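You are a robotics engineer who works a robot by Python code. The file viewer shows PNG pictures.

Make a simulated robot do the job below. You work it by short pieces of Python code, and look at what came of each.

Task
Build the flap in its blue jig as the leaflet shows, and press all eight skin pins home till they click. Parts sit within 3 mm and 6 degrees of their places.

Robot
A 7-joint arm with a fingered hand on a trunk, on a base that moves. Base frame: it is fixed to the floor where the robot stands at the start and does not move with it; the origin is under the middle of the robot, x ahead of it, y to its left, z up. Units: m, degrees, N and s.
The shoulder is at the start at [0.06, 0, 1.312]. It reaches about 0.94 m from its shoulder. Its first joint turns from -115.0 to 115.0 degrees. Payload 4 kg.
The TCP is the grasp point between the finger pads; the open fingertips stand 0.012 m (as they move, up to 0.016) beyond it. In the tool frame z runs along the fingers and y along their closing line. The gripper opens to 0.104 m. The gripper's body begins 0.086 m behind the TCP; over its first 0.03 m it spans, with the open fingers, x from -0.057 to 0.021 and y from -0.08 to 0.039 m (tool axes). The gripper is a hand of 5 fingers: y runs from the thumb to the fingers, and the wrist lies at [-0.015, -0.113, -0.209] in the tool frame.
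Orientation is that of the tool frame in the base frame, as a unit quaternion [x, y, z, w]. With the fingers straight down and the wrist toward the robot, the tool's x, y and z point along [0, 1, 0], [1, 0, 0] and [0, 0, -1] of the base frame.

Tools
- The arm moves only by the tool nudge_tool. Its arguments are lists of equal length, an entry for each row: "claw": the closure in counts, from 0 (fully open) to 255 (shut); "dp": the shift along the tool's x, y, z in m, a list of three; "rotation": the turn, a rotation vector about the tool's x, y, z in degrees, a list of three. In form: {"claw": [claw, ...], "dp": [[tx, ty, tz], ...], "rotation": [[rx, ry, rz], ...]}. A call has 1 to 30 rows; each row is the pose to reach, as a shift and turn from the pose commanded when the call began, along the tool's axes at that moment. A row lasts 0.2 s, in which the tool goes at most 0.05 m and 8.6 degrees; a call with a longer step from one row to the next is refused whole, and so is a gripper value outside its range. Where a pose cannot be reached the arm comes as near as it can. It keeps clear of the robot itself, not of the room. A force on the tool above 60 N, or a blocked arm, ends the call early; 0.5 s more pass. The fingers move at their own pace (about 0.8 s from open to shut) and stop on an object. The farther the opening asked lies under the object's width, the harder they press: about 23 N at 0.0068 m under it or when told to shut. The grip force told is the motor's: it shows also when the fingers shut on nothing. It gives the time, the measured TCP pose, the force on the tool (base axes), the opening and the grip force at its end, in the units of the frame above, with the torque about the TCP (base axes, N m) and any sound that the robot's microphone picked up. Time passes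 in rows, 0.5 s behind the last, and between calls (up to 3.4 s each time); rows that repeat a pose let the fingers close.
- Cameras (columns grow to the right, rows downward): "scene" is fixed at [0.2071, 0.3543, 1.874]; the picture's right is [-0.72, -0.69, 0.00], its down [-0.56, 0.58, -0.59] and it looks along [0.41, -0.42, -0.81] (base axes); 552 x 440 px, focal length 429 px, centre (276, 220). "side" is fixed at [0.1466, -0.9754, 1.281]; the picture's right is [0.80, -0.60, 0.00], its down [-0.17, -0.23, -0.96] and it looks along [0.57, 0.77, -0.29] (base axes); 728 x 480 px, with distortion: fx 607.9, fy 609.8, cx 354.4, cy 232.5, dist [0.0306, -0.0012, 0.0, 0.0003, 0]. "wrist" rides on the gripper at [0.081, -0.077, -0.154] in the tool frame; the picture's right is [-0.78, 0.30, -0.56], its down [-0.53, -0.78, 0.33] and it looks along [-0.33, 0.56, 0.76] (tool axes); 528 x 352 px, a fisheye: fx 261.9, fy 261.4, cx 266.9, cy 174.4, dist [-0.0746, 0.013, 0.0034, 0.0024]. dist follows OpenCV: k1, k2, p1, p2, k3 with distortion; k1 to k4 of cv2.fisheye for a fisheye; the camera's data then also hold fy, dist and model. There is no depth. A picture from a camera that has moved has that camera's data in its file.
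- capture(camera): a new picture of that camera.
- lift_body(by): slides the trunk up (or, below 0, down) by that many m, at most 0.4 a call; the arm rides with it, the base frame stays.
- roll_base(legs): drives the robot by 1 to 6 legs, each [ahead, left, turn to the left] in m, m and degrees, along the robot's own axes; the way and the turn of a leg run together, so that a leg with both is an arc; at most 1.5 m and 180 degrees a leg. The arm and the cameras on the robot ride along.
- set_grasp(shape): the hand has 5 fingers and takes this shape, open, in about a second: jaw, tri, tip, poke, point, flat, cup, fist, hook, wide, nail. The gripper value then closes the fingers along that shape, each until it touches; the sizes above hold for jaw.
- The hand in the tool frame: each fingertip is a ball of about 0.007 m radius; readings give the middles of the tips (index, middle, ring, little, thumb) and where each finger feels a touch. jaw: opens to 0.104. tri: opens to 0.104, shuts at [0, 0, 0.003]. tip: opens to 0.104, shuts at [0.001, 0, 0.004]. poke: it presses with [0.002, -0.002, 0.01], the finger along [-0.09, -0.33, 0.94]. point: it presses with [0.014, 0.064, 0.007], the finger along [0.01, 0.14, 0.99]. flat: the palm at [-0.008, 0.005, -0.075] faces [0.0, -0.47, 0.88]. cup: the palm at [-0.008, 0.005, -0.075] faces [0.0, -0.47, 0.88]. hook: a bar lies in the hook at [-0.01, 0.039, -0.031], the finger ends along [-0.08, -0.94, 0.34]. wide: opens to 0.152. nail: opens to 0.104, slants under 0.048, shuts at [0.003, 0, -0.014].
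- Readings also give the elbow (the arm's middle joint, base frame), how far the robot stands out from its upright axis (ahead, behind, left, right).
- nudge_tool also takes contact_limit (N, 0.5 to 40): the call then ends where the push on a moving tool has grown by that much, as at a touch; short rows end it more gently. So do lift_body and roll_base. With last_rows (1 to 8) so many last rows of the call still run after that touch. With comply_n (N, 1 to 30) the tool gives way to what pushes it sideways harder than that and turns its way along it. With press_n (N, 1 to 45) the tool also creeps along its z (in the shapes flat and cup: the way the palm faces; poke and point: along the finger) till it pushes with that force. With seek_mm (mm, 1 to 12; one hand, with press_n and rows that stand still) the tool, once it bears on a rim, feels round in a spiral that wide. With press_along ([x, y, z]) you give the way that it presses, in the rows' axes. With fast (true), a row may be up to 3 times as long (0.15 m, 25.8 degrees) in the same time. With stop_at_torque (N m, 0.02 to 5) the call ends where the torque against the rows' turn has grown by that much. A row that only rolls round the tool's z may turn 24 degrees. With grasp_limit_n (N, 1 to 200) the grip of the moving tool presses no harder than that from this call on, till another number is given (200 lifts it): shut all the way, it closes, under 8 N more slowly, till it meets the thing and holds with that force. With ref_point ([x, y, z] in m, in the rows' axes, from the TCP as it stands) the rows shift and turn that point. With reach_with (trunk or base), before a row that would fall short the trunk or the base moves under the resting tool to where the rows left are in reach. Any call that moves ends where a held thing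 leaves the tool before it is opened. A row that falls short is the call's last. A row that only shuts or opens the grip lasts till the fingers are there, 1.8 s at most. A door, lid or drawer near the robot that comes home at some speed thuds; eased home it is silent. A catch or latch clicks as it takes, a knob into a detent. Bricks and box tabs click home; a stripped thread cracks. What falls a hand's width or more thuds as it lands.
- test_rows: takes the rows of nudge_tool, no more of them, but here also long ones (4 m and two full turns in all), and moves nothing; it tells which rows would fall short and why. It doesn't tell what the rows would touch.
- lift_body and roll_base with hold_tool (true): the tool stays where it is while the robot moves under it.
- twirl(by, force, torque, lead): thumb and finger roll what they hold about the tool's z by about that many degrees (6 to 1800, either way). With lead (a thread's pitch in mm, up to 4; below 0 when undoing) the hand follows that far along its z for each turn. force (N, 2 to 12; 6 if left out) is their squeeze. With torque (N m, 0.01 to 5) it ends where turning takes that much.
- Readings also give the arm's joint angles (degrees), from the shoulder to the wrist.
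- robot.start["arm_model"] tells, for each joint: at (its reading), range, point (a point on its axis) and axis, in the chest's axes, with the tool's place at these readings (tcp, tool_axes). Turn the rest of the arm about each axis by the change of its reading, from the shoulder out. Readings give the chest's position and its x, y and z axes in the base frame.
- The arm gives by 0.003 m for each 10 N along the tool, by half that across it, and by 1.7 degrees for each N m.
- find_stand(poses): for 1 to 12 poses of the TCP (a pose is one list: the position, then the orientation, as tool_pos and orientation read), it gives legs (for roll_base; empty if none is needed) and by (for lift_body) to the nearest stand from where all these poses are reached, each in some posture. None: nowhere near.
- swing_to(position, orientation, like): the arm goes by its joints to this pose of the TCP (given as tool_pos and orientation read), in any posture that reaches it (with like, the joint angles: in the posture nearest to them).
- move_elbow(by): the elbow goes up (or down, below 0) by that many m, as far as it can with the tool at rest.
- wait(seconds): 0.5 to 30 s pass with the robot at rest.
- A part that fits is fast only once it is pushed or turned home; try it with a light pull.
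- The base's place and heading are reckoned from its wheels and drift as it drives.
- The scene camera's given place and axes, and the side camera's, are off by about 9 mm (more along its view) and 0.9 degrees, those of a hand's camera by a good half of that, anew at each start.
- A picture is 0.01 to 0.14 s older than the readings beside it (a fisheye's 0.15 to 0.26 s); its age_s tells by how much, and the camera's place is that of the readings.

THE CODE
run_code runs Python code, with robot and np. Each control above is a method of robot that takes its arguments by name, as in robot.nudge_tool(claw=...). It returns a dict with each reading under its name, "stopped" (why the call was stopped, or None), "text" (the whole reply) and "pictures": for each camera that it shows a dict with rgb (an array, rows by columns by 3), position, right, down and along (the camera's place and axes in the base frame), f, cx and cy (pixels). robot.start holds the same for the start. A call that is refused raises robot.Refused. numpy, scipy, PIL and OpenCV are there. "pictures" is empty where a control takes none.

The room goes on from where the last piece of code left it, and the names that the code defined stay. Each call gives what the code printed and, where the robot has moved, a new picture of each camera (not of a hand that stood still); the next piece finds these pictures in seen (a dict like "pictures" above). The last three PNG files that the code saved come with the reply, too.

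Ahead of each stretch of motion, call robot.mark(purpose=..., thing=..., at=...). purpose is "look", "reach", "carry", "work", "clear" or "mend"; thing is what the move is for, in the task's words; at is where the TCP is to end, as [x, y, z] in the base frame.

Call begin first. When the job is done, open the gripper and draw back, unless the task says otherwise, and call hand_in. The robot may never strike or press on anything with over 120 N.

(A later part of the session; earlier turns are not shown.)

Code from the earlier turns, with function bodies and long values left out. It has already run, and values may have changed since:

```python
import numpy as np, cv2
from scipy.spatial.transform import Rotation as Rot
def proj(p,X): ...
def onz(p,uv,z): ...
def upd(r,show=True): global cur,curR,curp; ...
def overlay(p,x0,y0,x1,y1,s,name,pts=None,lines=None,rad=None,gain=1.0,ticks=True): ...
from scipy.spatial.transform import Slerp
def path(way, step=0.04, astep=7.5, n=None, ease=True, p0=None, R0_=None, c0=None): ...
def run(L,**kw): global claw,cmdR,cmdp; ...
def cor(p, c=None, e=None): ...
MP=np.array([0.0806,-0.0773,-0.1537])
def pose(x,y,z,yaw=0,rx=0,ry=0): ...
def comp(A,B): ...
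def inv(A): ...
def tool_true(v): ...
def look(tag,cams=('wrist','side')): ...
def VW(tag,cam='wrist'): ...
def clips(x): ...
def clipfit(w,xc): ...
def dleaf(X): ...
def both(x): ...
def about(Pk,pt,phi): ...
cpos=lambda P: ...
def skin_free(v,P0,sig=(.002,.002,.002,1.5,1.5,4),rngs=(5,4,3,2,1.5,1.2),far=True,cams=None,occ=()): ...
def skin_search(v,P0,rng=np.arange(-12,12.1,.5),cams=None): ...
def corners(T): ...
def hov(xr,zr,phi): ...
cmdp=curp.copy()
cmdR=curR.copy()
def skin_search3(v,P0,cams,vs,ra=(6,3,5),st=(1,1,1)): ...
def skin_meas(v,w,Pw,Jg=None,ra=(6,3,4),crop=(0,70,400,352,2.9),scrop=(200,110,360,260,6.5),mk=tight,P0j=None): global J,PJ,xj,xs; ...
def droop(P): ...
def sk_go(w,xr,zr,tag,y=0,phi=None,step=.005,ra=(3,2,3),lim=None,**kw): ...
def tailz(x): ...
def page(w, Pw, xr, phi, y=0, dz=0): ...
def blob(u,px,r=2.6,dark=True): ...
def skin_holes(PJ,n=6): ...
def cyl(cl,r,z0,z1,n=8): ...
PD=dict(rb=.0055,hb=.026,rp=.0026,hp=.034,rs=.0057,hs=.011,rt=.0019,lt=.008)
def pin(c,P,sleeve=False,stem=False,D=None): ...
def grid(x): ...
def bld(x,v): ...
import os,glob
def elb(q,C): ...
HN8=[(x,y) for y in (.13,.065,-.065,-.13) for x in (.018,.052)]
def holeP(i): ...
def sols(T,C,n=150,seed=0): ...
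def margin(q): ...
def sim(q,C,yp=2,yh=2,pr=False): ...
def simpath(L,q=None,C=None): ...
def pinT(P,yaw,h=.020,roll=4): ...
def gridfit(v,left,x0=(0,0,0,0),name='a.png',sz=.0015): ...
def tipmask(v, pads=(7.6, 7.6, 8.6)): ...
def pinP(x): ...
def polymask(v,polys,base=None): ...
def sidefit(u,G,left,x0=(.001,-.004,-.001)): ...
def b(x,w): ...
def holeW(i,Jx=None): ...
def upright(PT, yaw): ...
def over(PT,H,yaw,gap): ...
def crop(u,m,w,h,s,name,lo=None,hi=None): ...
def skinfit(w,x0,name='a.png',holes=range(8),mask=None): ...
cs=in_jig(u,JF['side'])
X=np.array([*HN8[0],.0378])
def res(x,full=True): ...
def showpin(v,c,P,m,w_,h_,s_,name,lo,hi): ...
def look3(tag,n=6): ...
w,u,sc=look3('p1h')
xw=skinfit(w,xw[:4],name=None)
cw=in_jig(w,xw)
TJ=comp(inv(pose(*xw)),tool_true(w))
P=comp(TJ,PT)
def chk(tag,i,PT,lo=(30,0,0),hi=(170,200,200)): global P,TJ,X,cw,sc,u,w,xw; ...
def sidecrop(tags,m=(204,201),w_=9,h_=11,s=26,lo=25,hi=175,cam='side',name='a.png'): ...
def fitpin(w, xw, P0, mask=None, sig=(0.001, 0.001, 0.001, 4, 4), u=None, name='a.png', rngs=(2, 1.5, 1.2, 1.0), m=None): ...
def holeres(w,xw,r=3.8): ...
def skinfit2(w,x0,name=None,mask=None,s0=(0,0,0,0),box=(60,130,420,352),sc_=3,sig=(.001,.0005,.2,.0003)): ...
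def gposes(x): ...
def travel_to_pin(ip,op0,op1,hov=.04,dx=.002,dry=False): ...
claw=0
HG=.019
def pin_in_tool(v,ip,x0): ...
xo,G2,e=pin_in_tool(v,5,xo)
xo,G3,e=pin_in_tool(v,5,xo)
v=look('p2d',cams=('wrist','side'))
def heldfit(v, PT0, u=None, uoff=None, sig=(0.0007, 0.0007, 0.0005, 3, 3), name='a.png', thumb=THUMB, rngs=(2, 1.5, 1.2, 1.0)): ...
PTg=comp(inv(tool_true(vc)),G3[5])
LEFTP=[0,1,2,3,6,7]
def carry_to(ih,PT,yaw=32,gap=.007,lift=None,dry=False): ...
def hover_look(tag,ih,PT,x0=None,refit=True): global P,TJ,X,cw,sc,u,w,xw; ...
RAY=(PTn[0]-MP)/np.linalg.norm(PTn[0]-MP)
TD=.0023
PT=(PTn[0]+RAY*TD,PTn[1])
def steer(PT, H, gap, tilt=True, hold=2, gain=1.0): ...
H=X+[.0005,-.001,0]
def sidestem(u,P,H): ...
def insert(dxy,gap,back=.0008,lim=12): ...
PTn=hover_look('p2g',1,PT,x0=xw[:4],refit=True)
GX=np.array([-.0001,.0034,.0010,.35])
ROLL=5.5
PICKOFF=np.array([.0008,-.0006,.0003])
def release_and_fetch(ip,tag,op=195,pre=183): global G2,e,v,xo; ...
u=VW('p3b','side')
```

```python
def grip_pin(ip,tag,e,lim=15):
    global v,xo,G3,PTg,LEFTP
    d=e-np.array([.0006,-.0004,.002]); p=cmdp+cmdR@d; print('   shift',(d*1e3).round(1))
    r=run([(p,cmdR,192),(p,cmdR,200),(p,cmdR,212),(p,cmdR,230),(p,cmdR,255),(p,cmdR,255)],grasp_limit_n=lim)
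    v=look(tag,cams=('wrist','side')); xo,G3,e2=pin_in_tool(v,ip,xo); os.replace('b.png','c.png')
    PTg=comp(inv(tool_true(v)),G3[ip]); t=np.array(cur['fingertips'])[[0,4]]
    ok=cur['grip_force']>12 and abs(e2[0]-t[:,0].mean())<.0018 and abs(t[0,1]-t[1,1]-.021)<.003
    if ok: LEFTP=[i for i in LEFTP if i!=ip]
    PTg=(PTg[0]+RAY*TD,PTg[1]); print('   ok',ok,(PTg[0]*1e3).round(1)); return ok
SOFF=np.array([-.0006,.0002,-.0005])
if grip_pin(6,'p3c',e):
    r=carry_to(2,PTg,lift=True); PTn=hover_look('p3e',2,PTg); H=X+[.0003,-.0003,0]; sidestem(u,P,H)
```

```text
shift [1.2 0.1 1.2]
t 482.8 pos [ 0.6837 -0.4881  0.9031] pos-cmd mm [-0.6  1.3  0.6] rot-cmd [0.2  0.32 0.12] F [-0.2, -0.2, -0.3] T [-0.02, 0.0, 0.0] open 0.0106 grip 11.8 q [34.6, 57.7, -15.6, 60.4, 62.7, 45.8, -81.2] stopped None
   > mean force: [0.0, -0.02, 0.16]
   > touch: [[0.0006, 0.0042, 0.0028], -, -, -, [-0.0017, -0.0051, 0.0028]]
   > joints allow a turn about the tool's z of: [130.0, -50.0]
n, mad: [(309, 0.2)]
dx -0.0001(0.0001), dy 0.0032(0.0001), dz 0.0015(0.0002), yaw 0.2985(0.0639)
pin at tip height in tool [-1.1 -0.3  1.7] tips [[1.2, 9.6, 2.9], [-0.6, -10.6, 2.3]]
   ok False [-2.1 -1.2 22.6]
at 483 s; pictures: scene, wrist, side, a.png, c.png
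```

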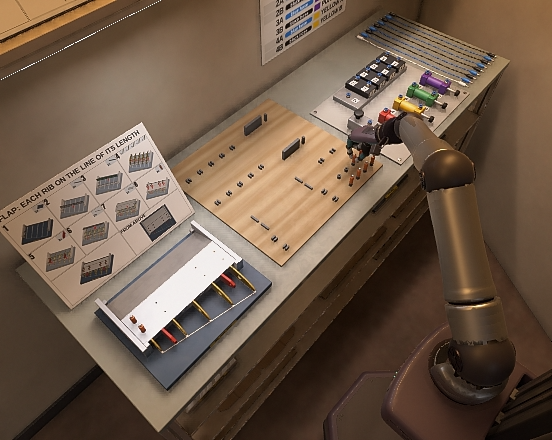

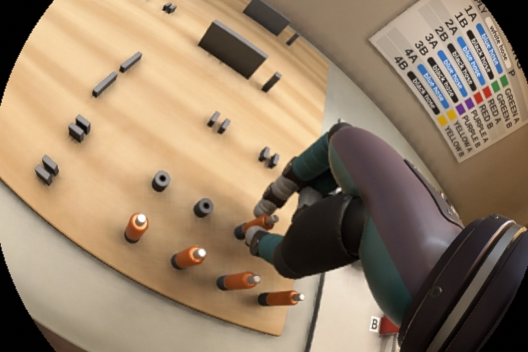

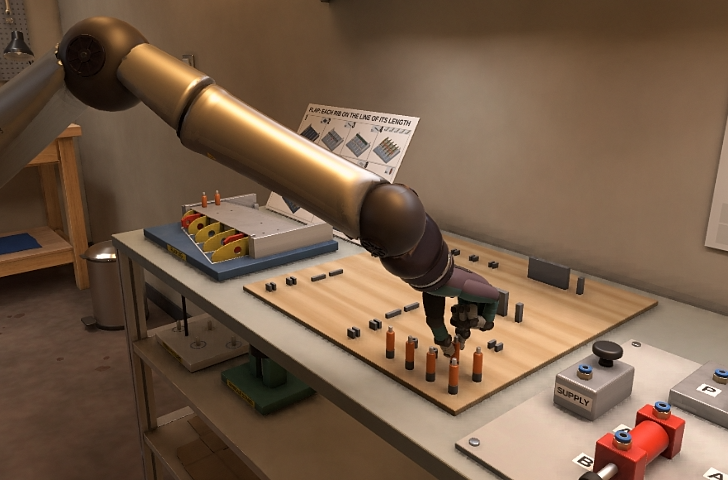

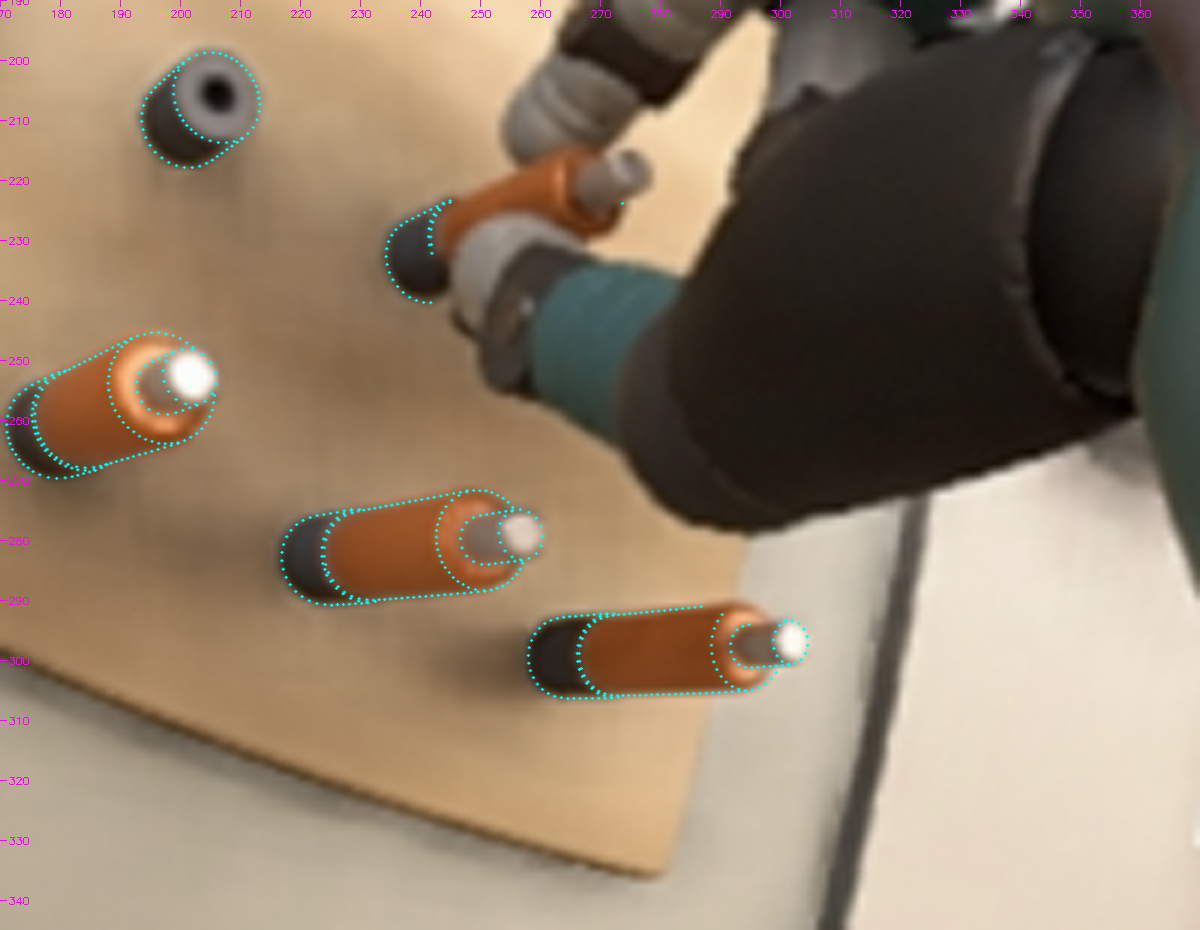

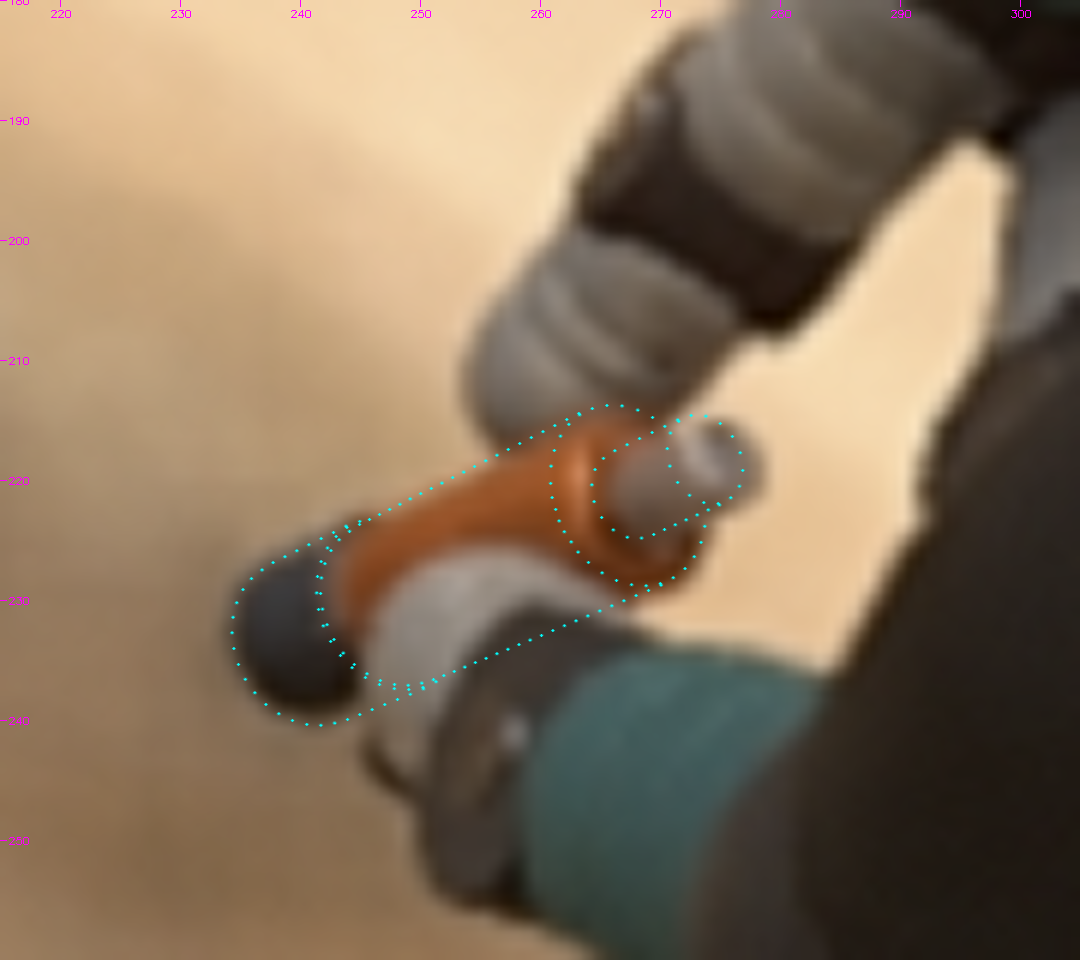

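```python
robot.mark(purpose='mend',thing='skin pin',at=[float(a) for a in curp])
p=cmdp+cmdR@np.array([-.0016,0,0])
r=run([(cmdp,cmdR,200),(p,cmdR,198),(p,cmdR,198)])
v=look('p3b2',cams=('wrist','side')); xo,G2,e=pin_in_tool(v,6,xo)
```

```text
t 484.5 pos [ 0.6851 -0.4893  0.9025] pos-cmd mm [0.8 1.7 0. ] rot-cmd [0.2  0.32 0.12] F [0.5, 1.1, -1.0] T [0.02, 0.0, -0.01] open 0.0246 grip 0.0 q [34.7, 57.9, -15.7, 60.0, 62.6, 45.9, -81.0] stopped None
   > joints allow a turn about the tool's z of: [130.0, -40.0]
n, mad: [(333, 0.21)]
dx 0.0003(0.0001), dy 0.0025(0.0001), dz 0.0007(0.0002), yaw 0.2062(0.0612)
pin at tip height in tool [-0.1 -0.7  2.1] tips [[0.0, 18.6, 4.6], [0.5, -19.1, 2.3]]
at 485 s; pictures: scene, wrist, side, a.png, b.png
```

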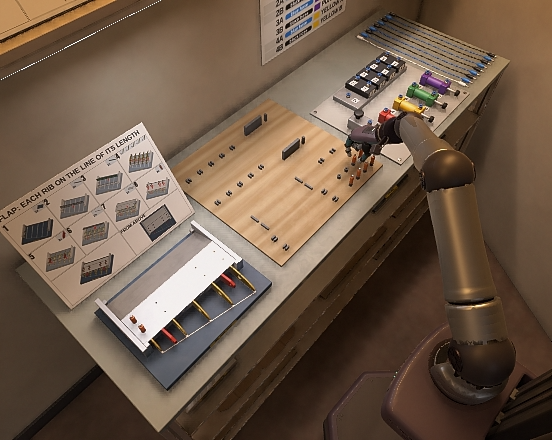

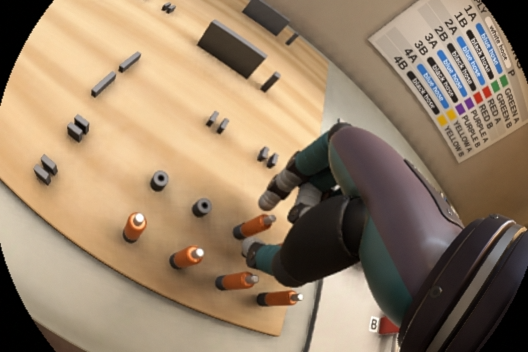

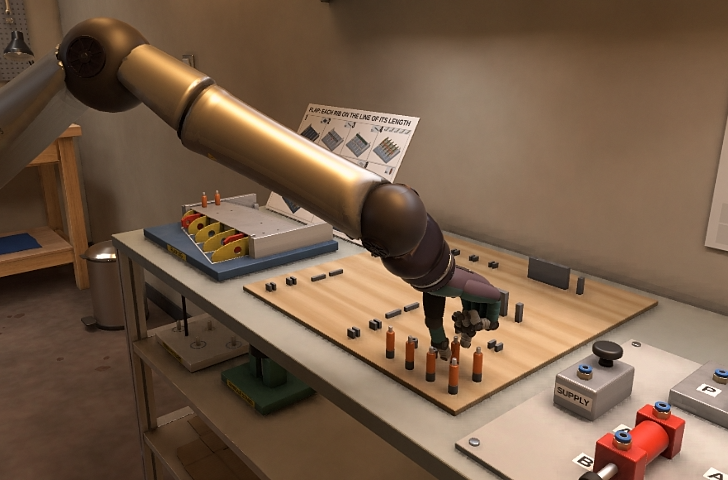

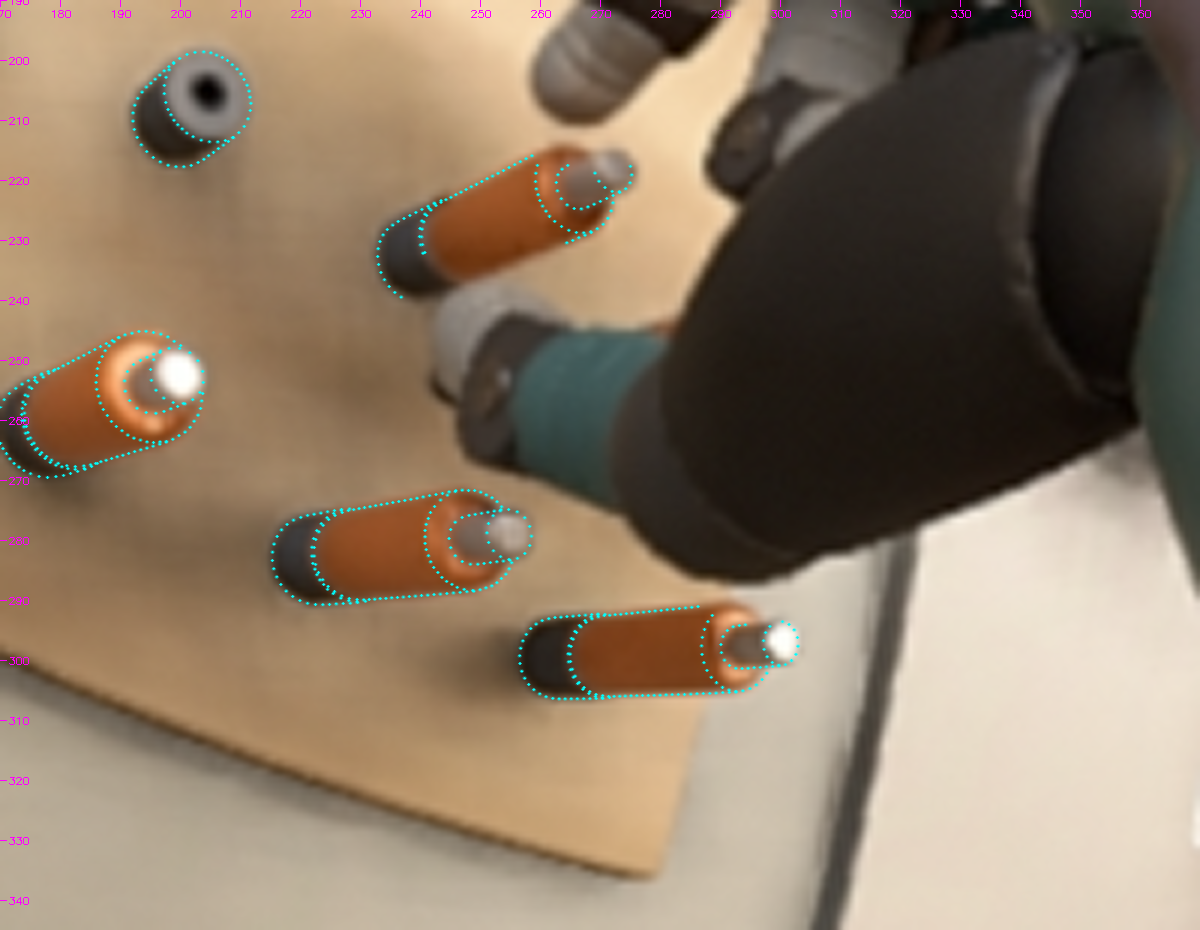

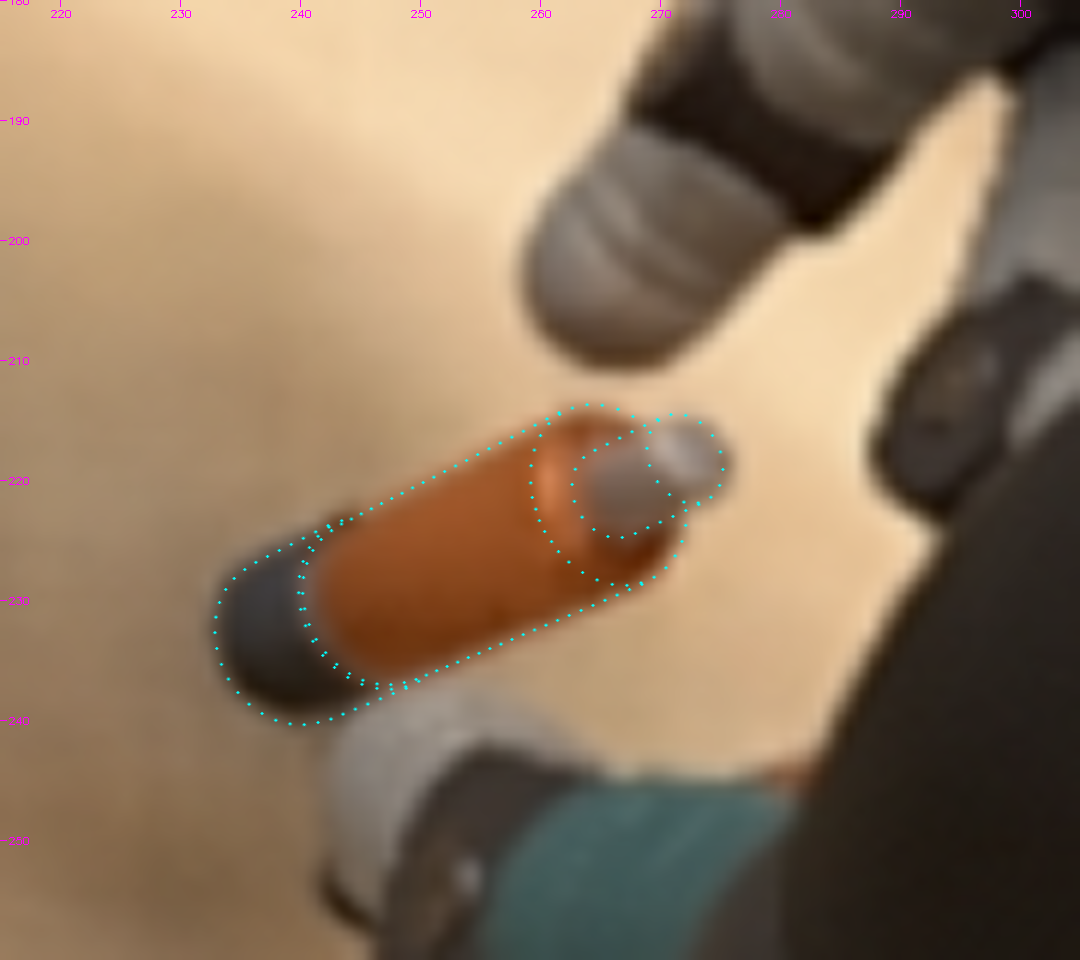

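```python
def grip_pin(ip,tag,e,lim=15,g=.8):
    global v,xo,G3,PTg,LEFTP
    d=(e-np.array([.0006,-.0004,.002]))*g; p=cmdp+cmdR@d; print('   shift',(d*1e3).round(1))
    r=run([(p,cmdR,max(claw,196)),(p,cmdR,212),(p,cmdR,230),(p,cmdR,255),(p,cmdR,255)],grasp_limit_n=lim)
    v=look(tag,cams=('wrist','side')); xo,G3,e2=pin_in_tool(v,ip,xo); os.replace('b.png','c.png')
    PTg=comp(inv(tool_true(v)),G3[ip]); t=np.array(cur['fingertips'])[[0,4]]
    ok=cur['grip_force']>10 and abs(e2[0]-.0006)<.0012 and abs(t[0,1]-t[1,1]-.021)<.003
    if ok: LEFTP=[i for i in LEFTP if i!=ip]
    PTg=(PTg[0]+RAY*TD,PTg[1]); print('   ok',ok,(PTg[0]*1e3).round(1)); return ok
if grip_pin(6,'p3c',e,g=1):
    r=carry_to(2,PTg,lift=True); PTn=hover_look('p3e',2,PTg); H=X+[.0003,-.0003,0]; sidestem(u,P,H)
```

```text
shift [-0.7 -0.3  0.1]
t 486.3 pos [ 0.6846 -0.49    0.9032] pos-cmd mm [0.5 1.7 0.9] rot-cmd [0.2  0.32 0.12] F [0.3, -1.0, 0.4] T [-0.02, -0.01, 0.01] open 0.0128 grip 15.8 q [34.8, 57.9, -15.6, 60.0, 62.6, 46.0, -81.1] stopped None
   > mean force: [-0.02, 0.2, -0.04]
   > touch: [[0.0016, 0.006, 0.003], -, -, -, [0.0, -0.0057, 0.0016]]
   > joints allow a turn about the tool's z of: [130.0, -40.0]
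n, mad: [(317, 0.22)]
dx -0.0010(0.0001), dy 0.0031(0.0001), dz 0.0011(0.0002), yaw 0.2577(0.0642)
pin at tip height in tool [ 1.  -0.1  1.8] tips [[2.3, 10.4, 3.2], [-0.4, -11.2, 1.8]]
   ok True [ 0.1 -0.9 22.7]
27 q end [-42.  44. -21.  76.  39.  23. -31.   0.] min|q6| 23.0 err 0.0 margin 46.0
t 492.5 pos [0.6842 0.2484 0.9609] pos-cmd mm [0.3 1.7 0.7] rot-cmd [ 0.2  -0.18 -0.21] F [-0.6, 0.0, -0.5] T [-0.02, 0.04, 0.01] open 0.0122 grip 15.1 q [-41.8, 44.2, -20.7, 76.1, 39.3, 22.4, -30.8] stopped None
   > mean force: [-0.09, 0.17, -0.16]
   > touch: [[0.0019, 0.0058, 0.0034], -, -, -, [0.0012, -0.0055, 0.0014]]
   > joints allow a turn about the tool's z of: [110.0, -90.0]
[[2.3, 10.4, 3.2], [0.9, -11.4, 1.6]]
n, mad: [(28, 0.14)]
x 0.6844(0.0003), y 0.2489(0.0002), z 0.9378(0.0002), rx 0.4924(0.6814), ry -0.3155(0.8757)
   in tool: bottom [ 0.5 -0.6 22.7] axis [-0.1  4.7] tip [ 0.5 -1.5 33.7]
n, mad: [(1202, 0.24)]
jx 0.6698(0.0001), jy 0.1803(0.0000), jz 0.8811(0.0001), jyaw 2.6969(0.0266), rx -0.1174(0.0370), ry 0.0491(0.0441)
hole residuals {4: array([ 0.09, -0.87]), 5: array([ 0.05, -1.2 ])}
tip-nominal hole [-0.2  2.6  8. ] tilt [-0.4 -0.6]
   model stem [[215.98, 205.45], [216.21, 208.5]] hole [217.34 213.09] cols from 212 rows from 203
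[[ 63  51  53  60  66  61  61  63 109]
 [100  92  74  58  66  44  47  47 107]
 [105 113  99  65  91  86  85  96 122]
 [101 108 100  60  97 120 117 117 126]
 [107 111 117  64  97 117 116 118 124]
 [107 111 115 110 117 115 115 115 120]
 [107 110 110 112 113 114 118 117 121]
 [108 108 111 113 116 118 122 123 121]
 [110 109 114 115 118 120 124 126 125]]
at 493 s; pictures: scene, wrist, side, c.png, a.png, b.png
```

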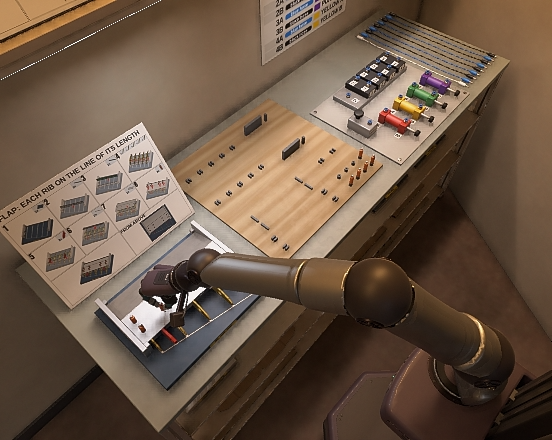

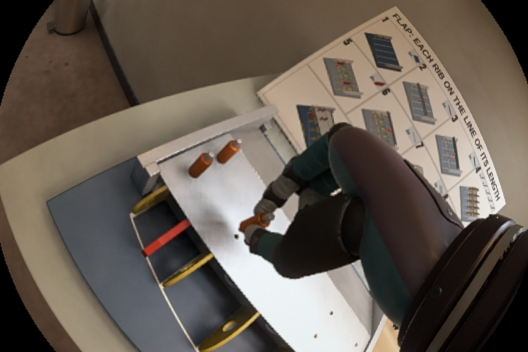

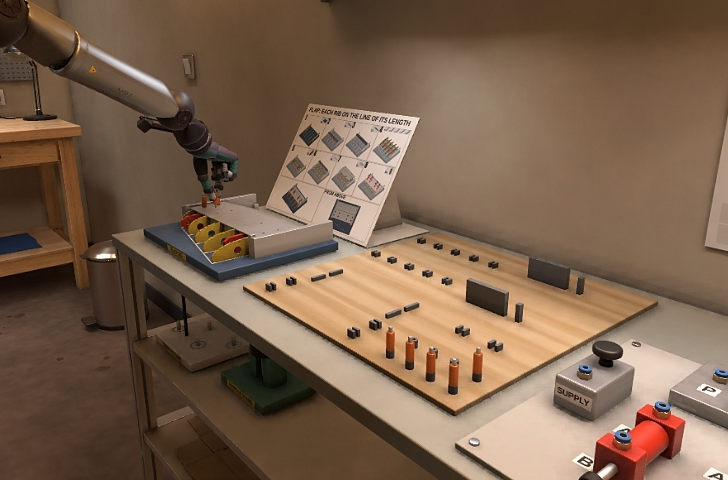

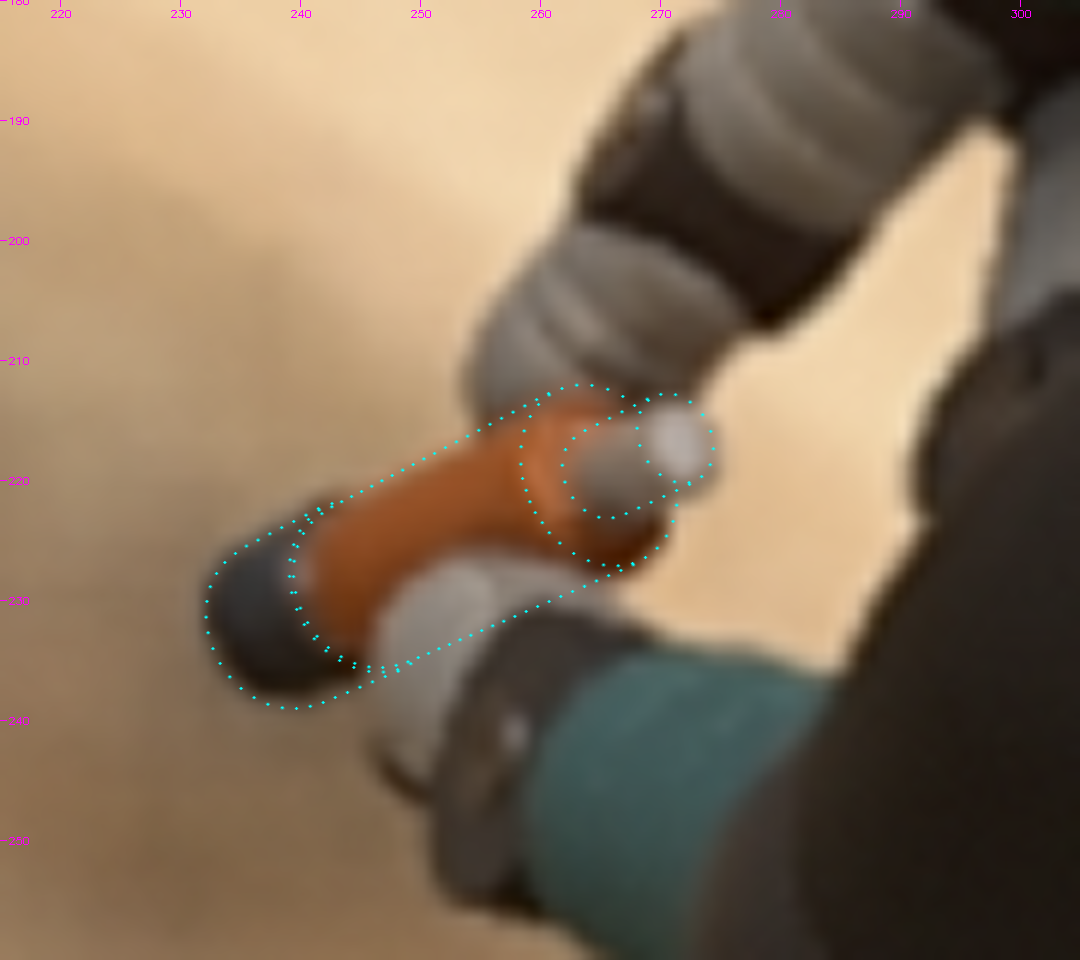

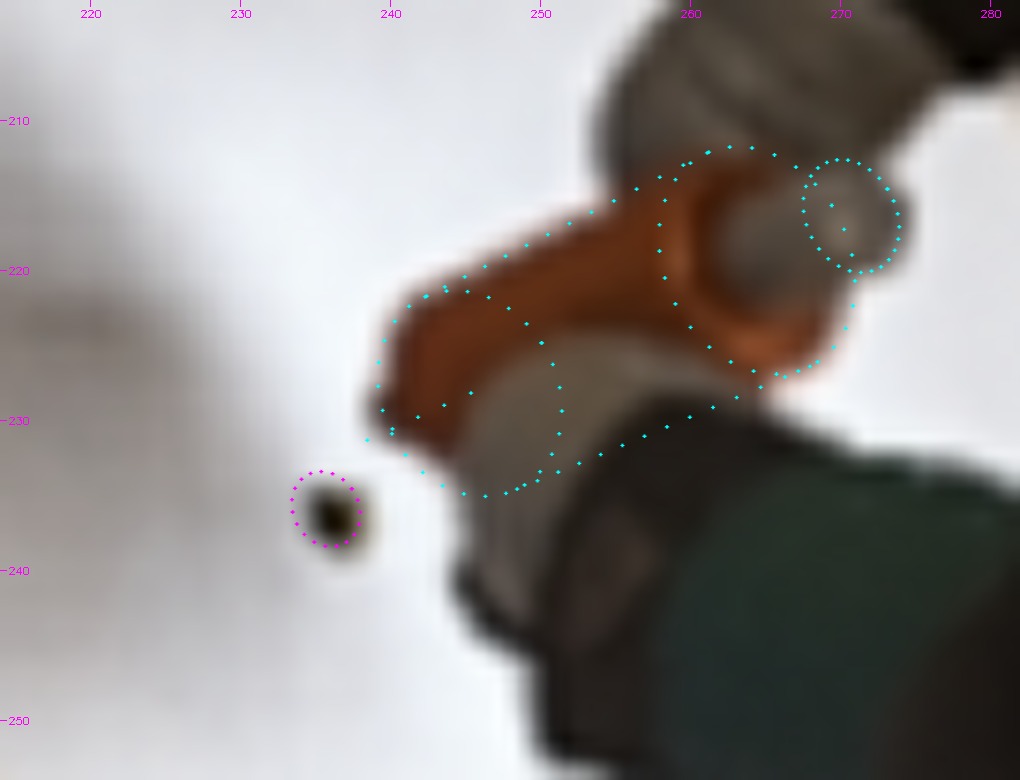

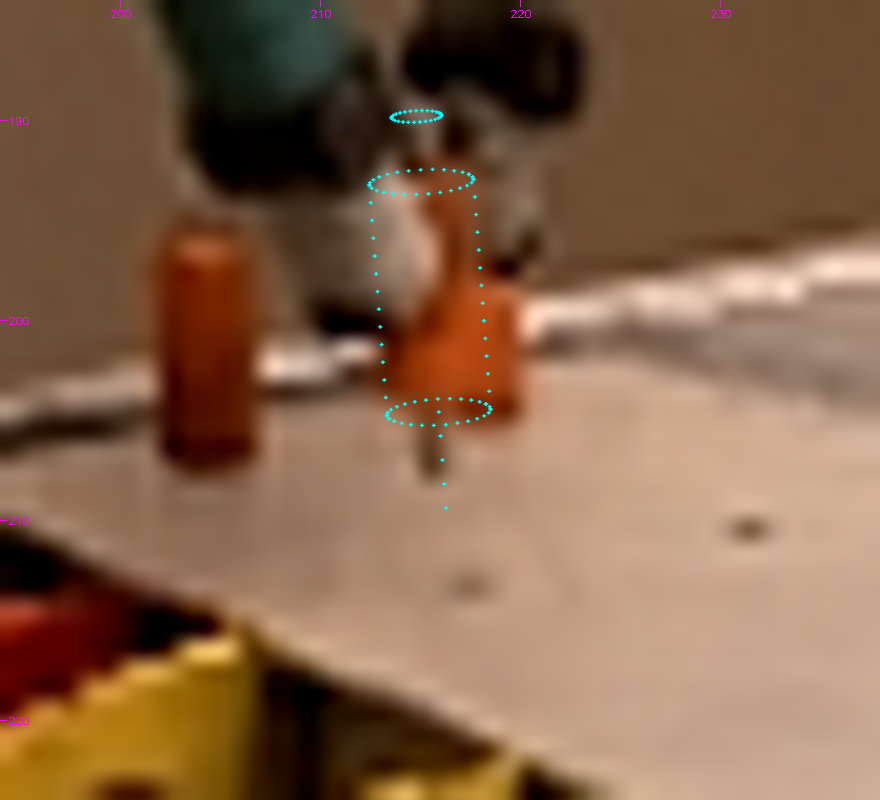

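```python
def stem_u(u,P):
    a=P[1][:,2]; U=proj(cs,np.array([P[0]-a*.0035,P[0]-a*.0085])); g=u['rgb'].astype(np.float32)[:,:,:2].mean(2); out=[]
    for row in range(int(U[0,1]),int(U[1,1])+1):
        um=np.interp(row+.5,U[:,1],U[:,0]); c0=int(um); k=c0-2+np.argmin(g[row,c0-2:c0+3]); seg=g[row,k-2:k+3]; bg=np.linspace(seg[0],seg[-1],5); d=np.clip(bg-seg,0,None)
        if d.max()>18: out.append(((d*(np.arange(k-2,k+3)+.5)).sum()/d.sum()-um,d.sum()))
    o=np.array(out); print('   stem rows',o.round(2).tolist()); return np.average(o[:,0],weights=o[:,1]) if len(o) else None
def solve(PTn,ih,H=None,du=None):
    P=comp(TJ,PTn); rj=TJ[1]@RAY; tip=P[0]-P[1][:,2]*.006; k=(proj(cs,tip+rj*.001)-proj(cs,tip))[0,0]
    du=stem_u(u,P) if du is None else du; t=0 if du is None else du/k*.001; PT=(PTn[0]+RAY*t,PTn[1])
    if H is None:
        X=np.array([HN8[ih][0],HN8[ih][1]+.0002,.0378]); bw=blob(w,proj(cw,X+[0,-.0005,0])[0],r=3.3); Hw=onz(cw,bw,.0378); bs=blob(u,proj(cs,Hw)[0],r=2.2)
        th=(bs[0]-proj(cs,Hw)[0,0])/k*.001; H=Hw+np.r_[rj[:2]*th*.6,0]; print('   hole wrist',((Hw-X)*1e3).round(2),'side says',round(th*1e3,2),'->',((H-X)*1e3).round(2))
    P=comp(TJ,PT); d=P[0]-P[1][:,2]*PD['lt']-H; print('   depth corr',round(t*1e3,1),'tip-hole',(d*1e3).round(1)); return PT,H,d
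PT,H,d=solve(PTn,2)
r=steer(PT,H,.002)
PTn=hover_look('p3f',2,PT,x0=xw[:4],refit=False); sidestem(u,P,H); PT2,H,d=solve(PT,2,H=H)
```

```text
stem rows [[-0.46, 88.25], [-0.37, 70.0]]
   hole wrist [ 0.08 -0.78  0.  ] side says 0.03 -> [ 0.09 -0.78  0.  ]
   depth corr -1.5 tip-hole [-1.1  3.5  9.2]
   steer mm [ 1.3 -3.5 -7.2] deg [-0.6  0.4 -0. ]
t 493.4 pos [0.6852 0.2436 0.9531] pos-cmd mm [-0.2  0.1  0.2] rot-cmd [-0.08  0.22 -0.07] F [1.2, 0.2, 0.0] T [-0.01, 0.0, 0.01] open 0.0122 grip 14.6 q [-41.5, 45.0, -20.8, 75.7, 38.9, 23.1, -30.6] stopped None
   > mean force: [0.3, 0.21, -0.34]
   > touch: [[0.0022, 0.0053, 0.0032], -, -, -, [0.0011, -0.0045, 0.0019]]
   > joints allow a turn about the tool's z of: [110.0, -90.0]
[[2.3, 10.4, 3.2], [0.9, -11.4, 1.6]]
n, mad: [(1151, 0.22)]
jx 0.6705(0.0001), jy 0.1812(0.0000), jz 0.8821(0.0001), jyaw 2.7082(0.0270), rx -0.1228(0.0377), ry -0.0429(0.0421)
hole residuals {4: array([-0.04, -0.91]), 5: array([-0.07, -1.03]), 7: array([ 0.01, -1.11])}
tip-nominal hole [-1.2 -3.3  1.7] tilt [0.5 0.2]
   model stem [[217.02, 208.81], [217.23, 211.88]] hole [217.36 213.15] cols from 213 rows from 206
[[111  36  30  48  57  68 110 124 125]
 [107  46  48  43  54  68 108 119 121]
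 [108 103 111  35  64 110 116 116 117]
 [102 100 111  41  71 112 113 116 119]
 [ 99 100 108  54  73 113 117 120 120]
 [102 102 110  89  87 117 119 117 118]
 [102 101 103 101  95 102 116 116 116]
 [ 99 103 100  92  81  94 117 119 114]
 [108 104 103 105 108 108 118 118 115]]
   stem rows [[-0.2, 106.0], [-0.23, 91.12], [-0.15, 52.5]]
   depth corr -0.7 tip-hole [-1.7 -2.4  2.2]
at 493 s; pictures: scene, wrist, side, a.png, b.png
```

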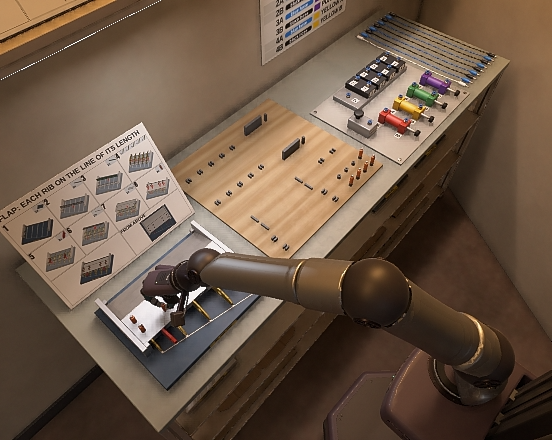

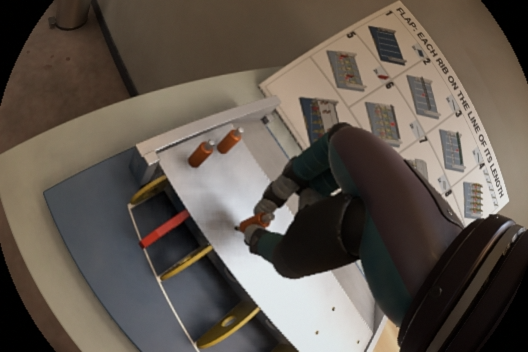

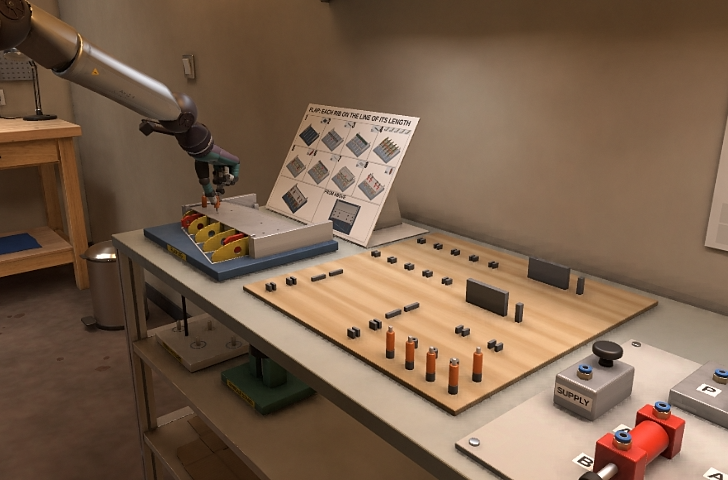

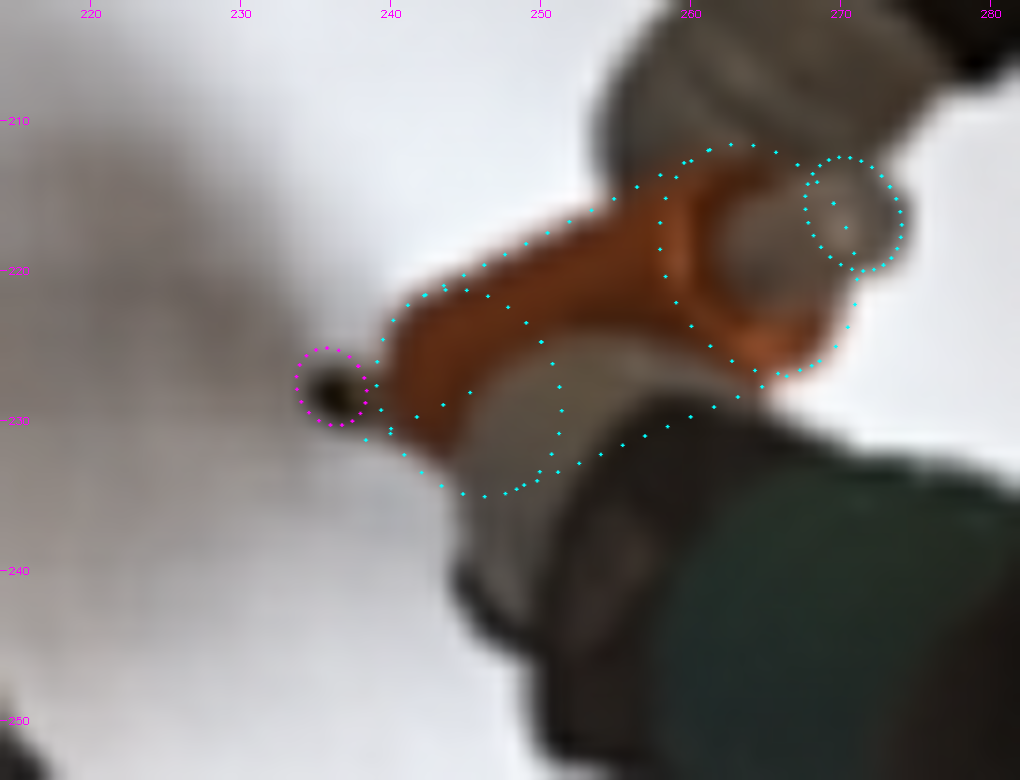

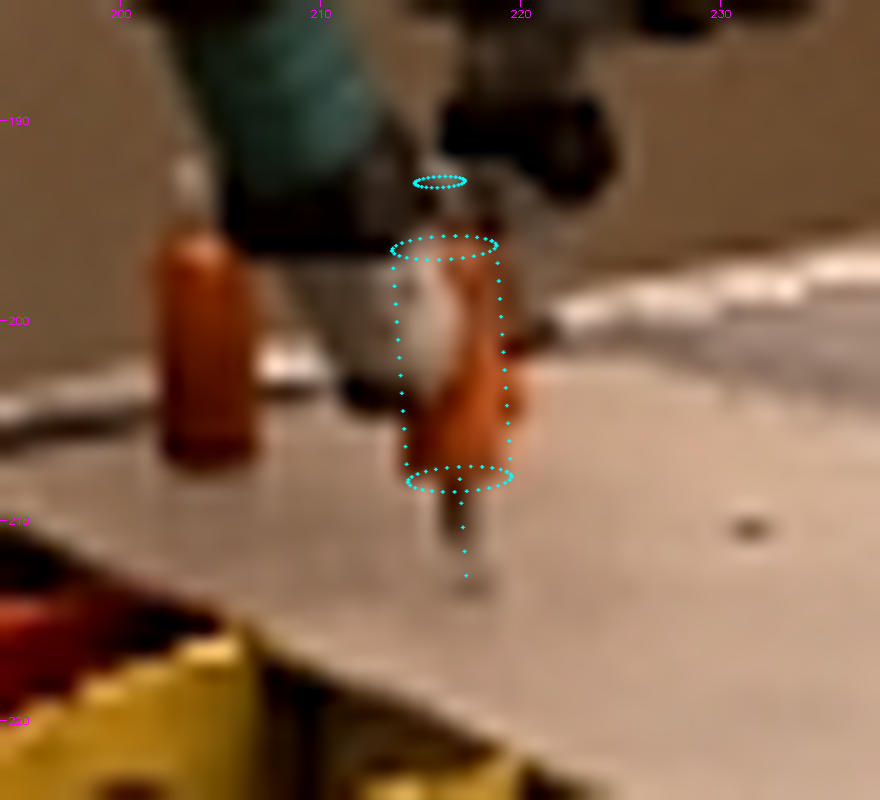

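```python
PT=PT2
r=steer(PT,H,.0015,tilt=False,hold=1)
PTn=hover_look('p3g',2,PT,x0=xw[:4],refit=False); PT2,H,d=solve(PT,2,H=H)
if np.hypot(*d[:2])<.001:
    r=insert(-d[:2]*.7,d[2]+.0005)
    os.replace('a.png','c.png'); PTn=hover_look('p3h',2,PT2,x0=xw[:4],refit=False)
```

```text
steer mm [ 1.6  2.5 -0.8] deg [ 0.2 -0.4  0. ]
t 494.1 pos [0.6863 0.2463 0.9523] pos-cmd mm [-0.6  0.3  0.1] rot-cmd [-0.03  0.32 -0.06] F [0.7, 0.5, -0.1] T [0.0, -0.01, -0.05] open 0.0122 grip 14.7 q [-41.6, 45.5, -21.0, 75.1, 38.8, 23.3, -30.3] stopped None
   > touch: [[0.002, 0.0055, 0.0033], -, -, -, [0.0007, -0.0053, 0.0019]]
   > joints allow a turn about the tool's z of: [100.0, -90.0]
[[2.3, 10.4, 3.2], [0.9, -11.4, 1.6]]
n, mad: [(1125, 0.23)]
jx 0.6721(0.0001), jy 0.1820(0.0000), jz 0.8804(0.0001), jyaw 2.7738(0.0278), rx -0.0761(0.0392), ry -0.0579(0.0427)
hole residuals {4: array([ 0.07, -0.88]), 5: array([-0.12, -1.02])}
tip-nominal hole [-0.  -1.4  1.4] tilt [0.5 0.2]
   stem rows [[0.06, 79.25], [0.02, 81.25], [0.05, 48.25]]
   depth corr 0.1 tip-hole [-0.1 -0.6  1.3]
t 495.6 pos [0.6886 0.2455 0.9463] pos-cmd mm [ 1.6 -0.9  2.4] rot-cmd [ 0.08  0.26 -0.11] F [0.6, 0.1, 3.1] T [0.03, 0.01, -0.03] open 0.0118 grip 15.1 q [-41.0, 46.0, -20.2, 75.1, 39.1, 22.5, -30.9] stopped None
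   > touch: [[0.0017, 0.0062, 0.0023], -, -, -, [0.0003, -0.0045, 0.0027]]
   > joints allow a turn about the tool's z of: [110.0, -90.0]
   depth at first resistance mm 4.2
t 497.2 pos [0.6879 0.2469 0.9385] pos-cmd mm [1.6 0.9 7.4] rot-cmd [ 0.17 -0.05 -0.12] F [-2.3, -0.2, 13.5] T [-0.03, 0.04, -0.01] open 0.0121 grip 14.6 q [-40.4, 46.7, -18.9, 75.5, 39.5, 20.9, -31.7] stopped None
   > touch: [[0.0024, 0.006, 0.0027], -, -, -, [0.0005, -0.0051, 0.0022]]
   > joints allow a turn about the tool's z of: [110.0, -90.0]
   > heard: snap
   depth mm 12.0
[[2.3, 10.4, 3.2], [-0.3, -9.5, 2.5]]
n, mad: [(1108, 0.25)]
jx 0.6717(0.0001), jy 0.1830(0.0000), jz 0.8819(0.0001), jyaw 2.7531(0.0311), rx 0.0615(0.0409), ry -0.2123(0.0424)
hole residuals {4: array([ 0.06, -0.51]), 5: array([-0.25, -0.47])}
tip-nominal hole [  0.6  -0.8 -13.4] tilt [0.2 0. ]
at 497 s; pictures: scene, wrist, side, c.png, a.png, b.png
```

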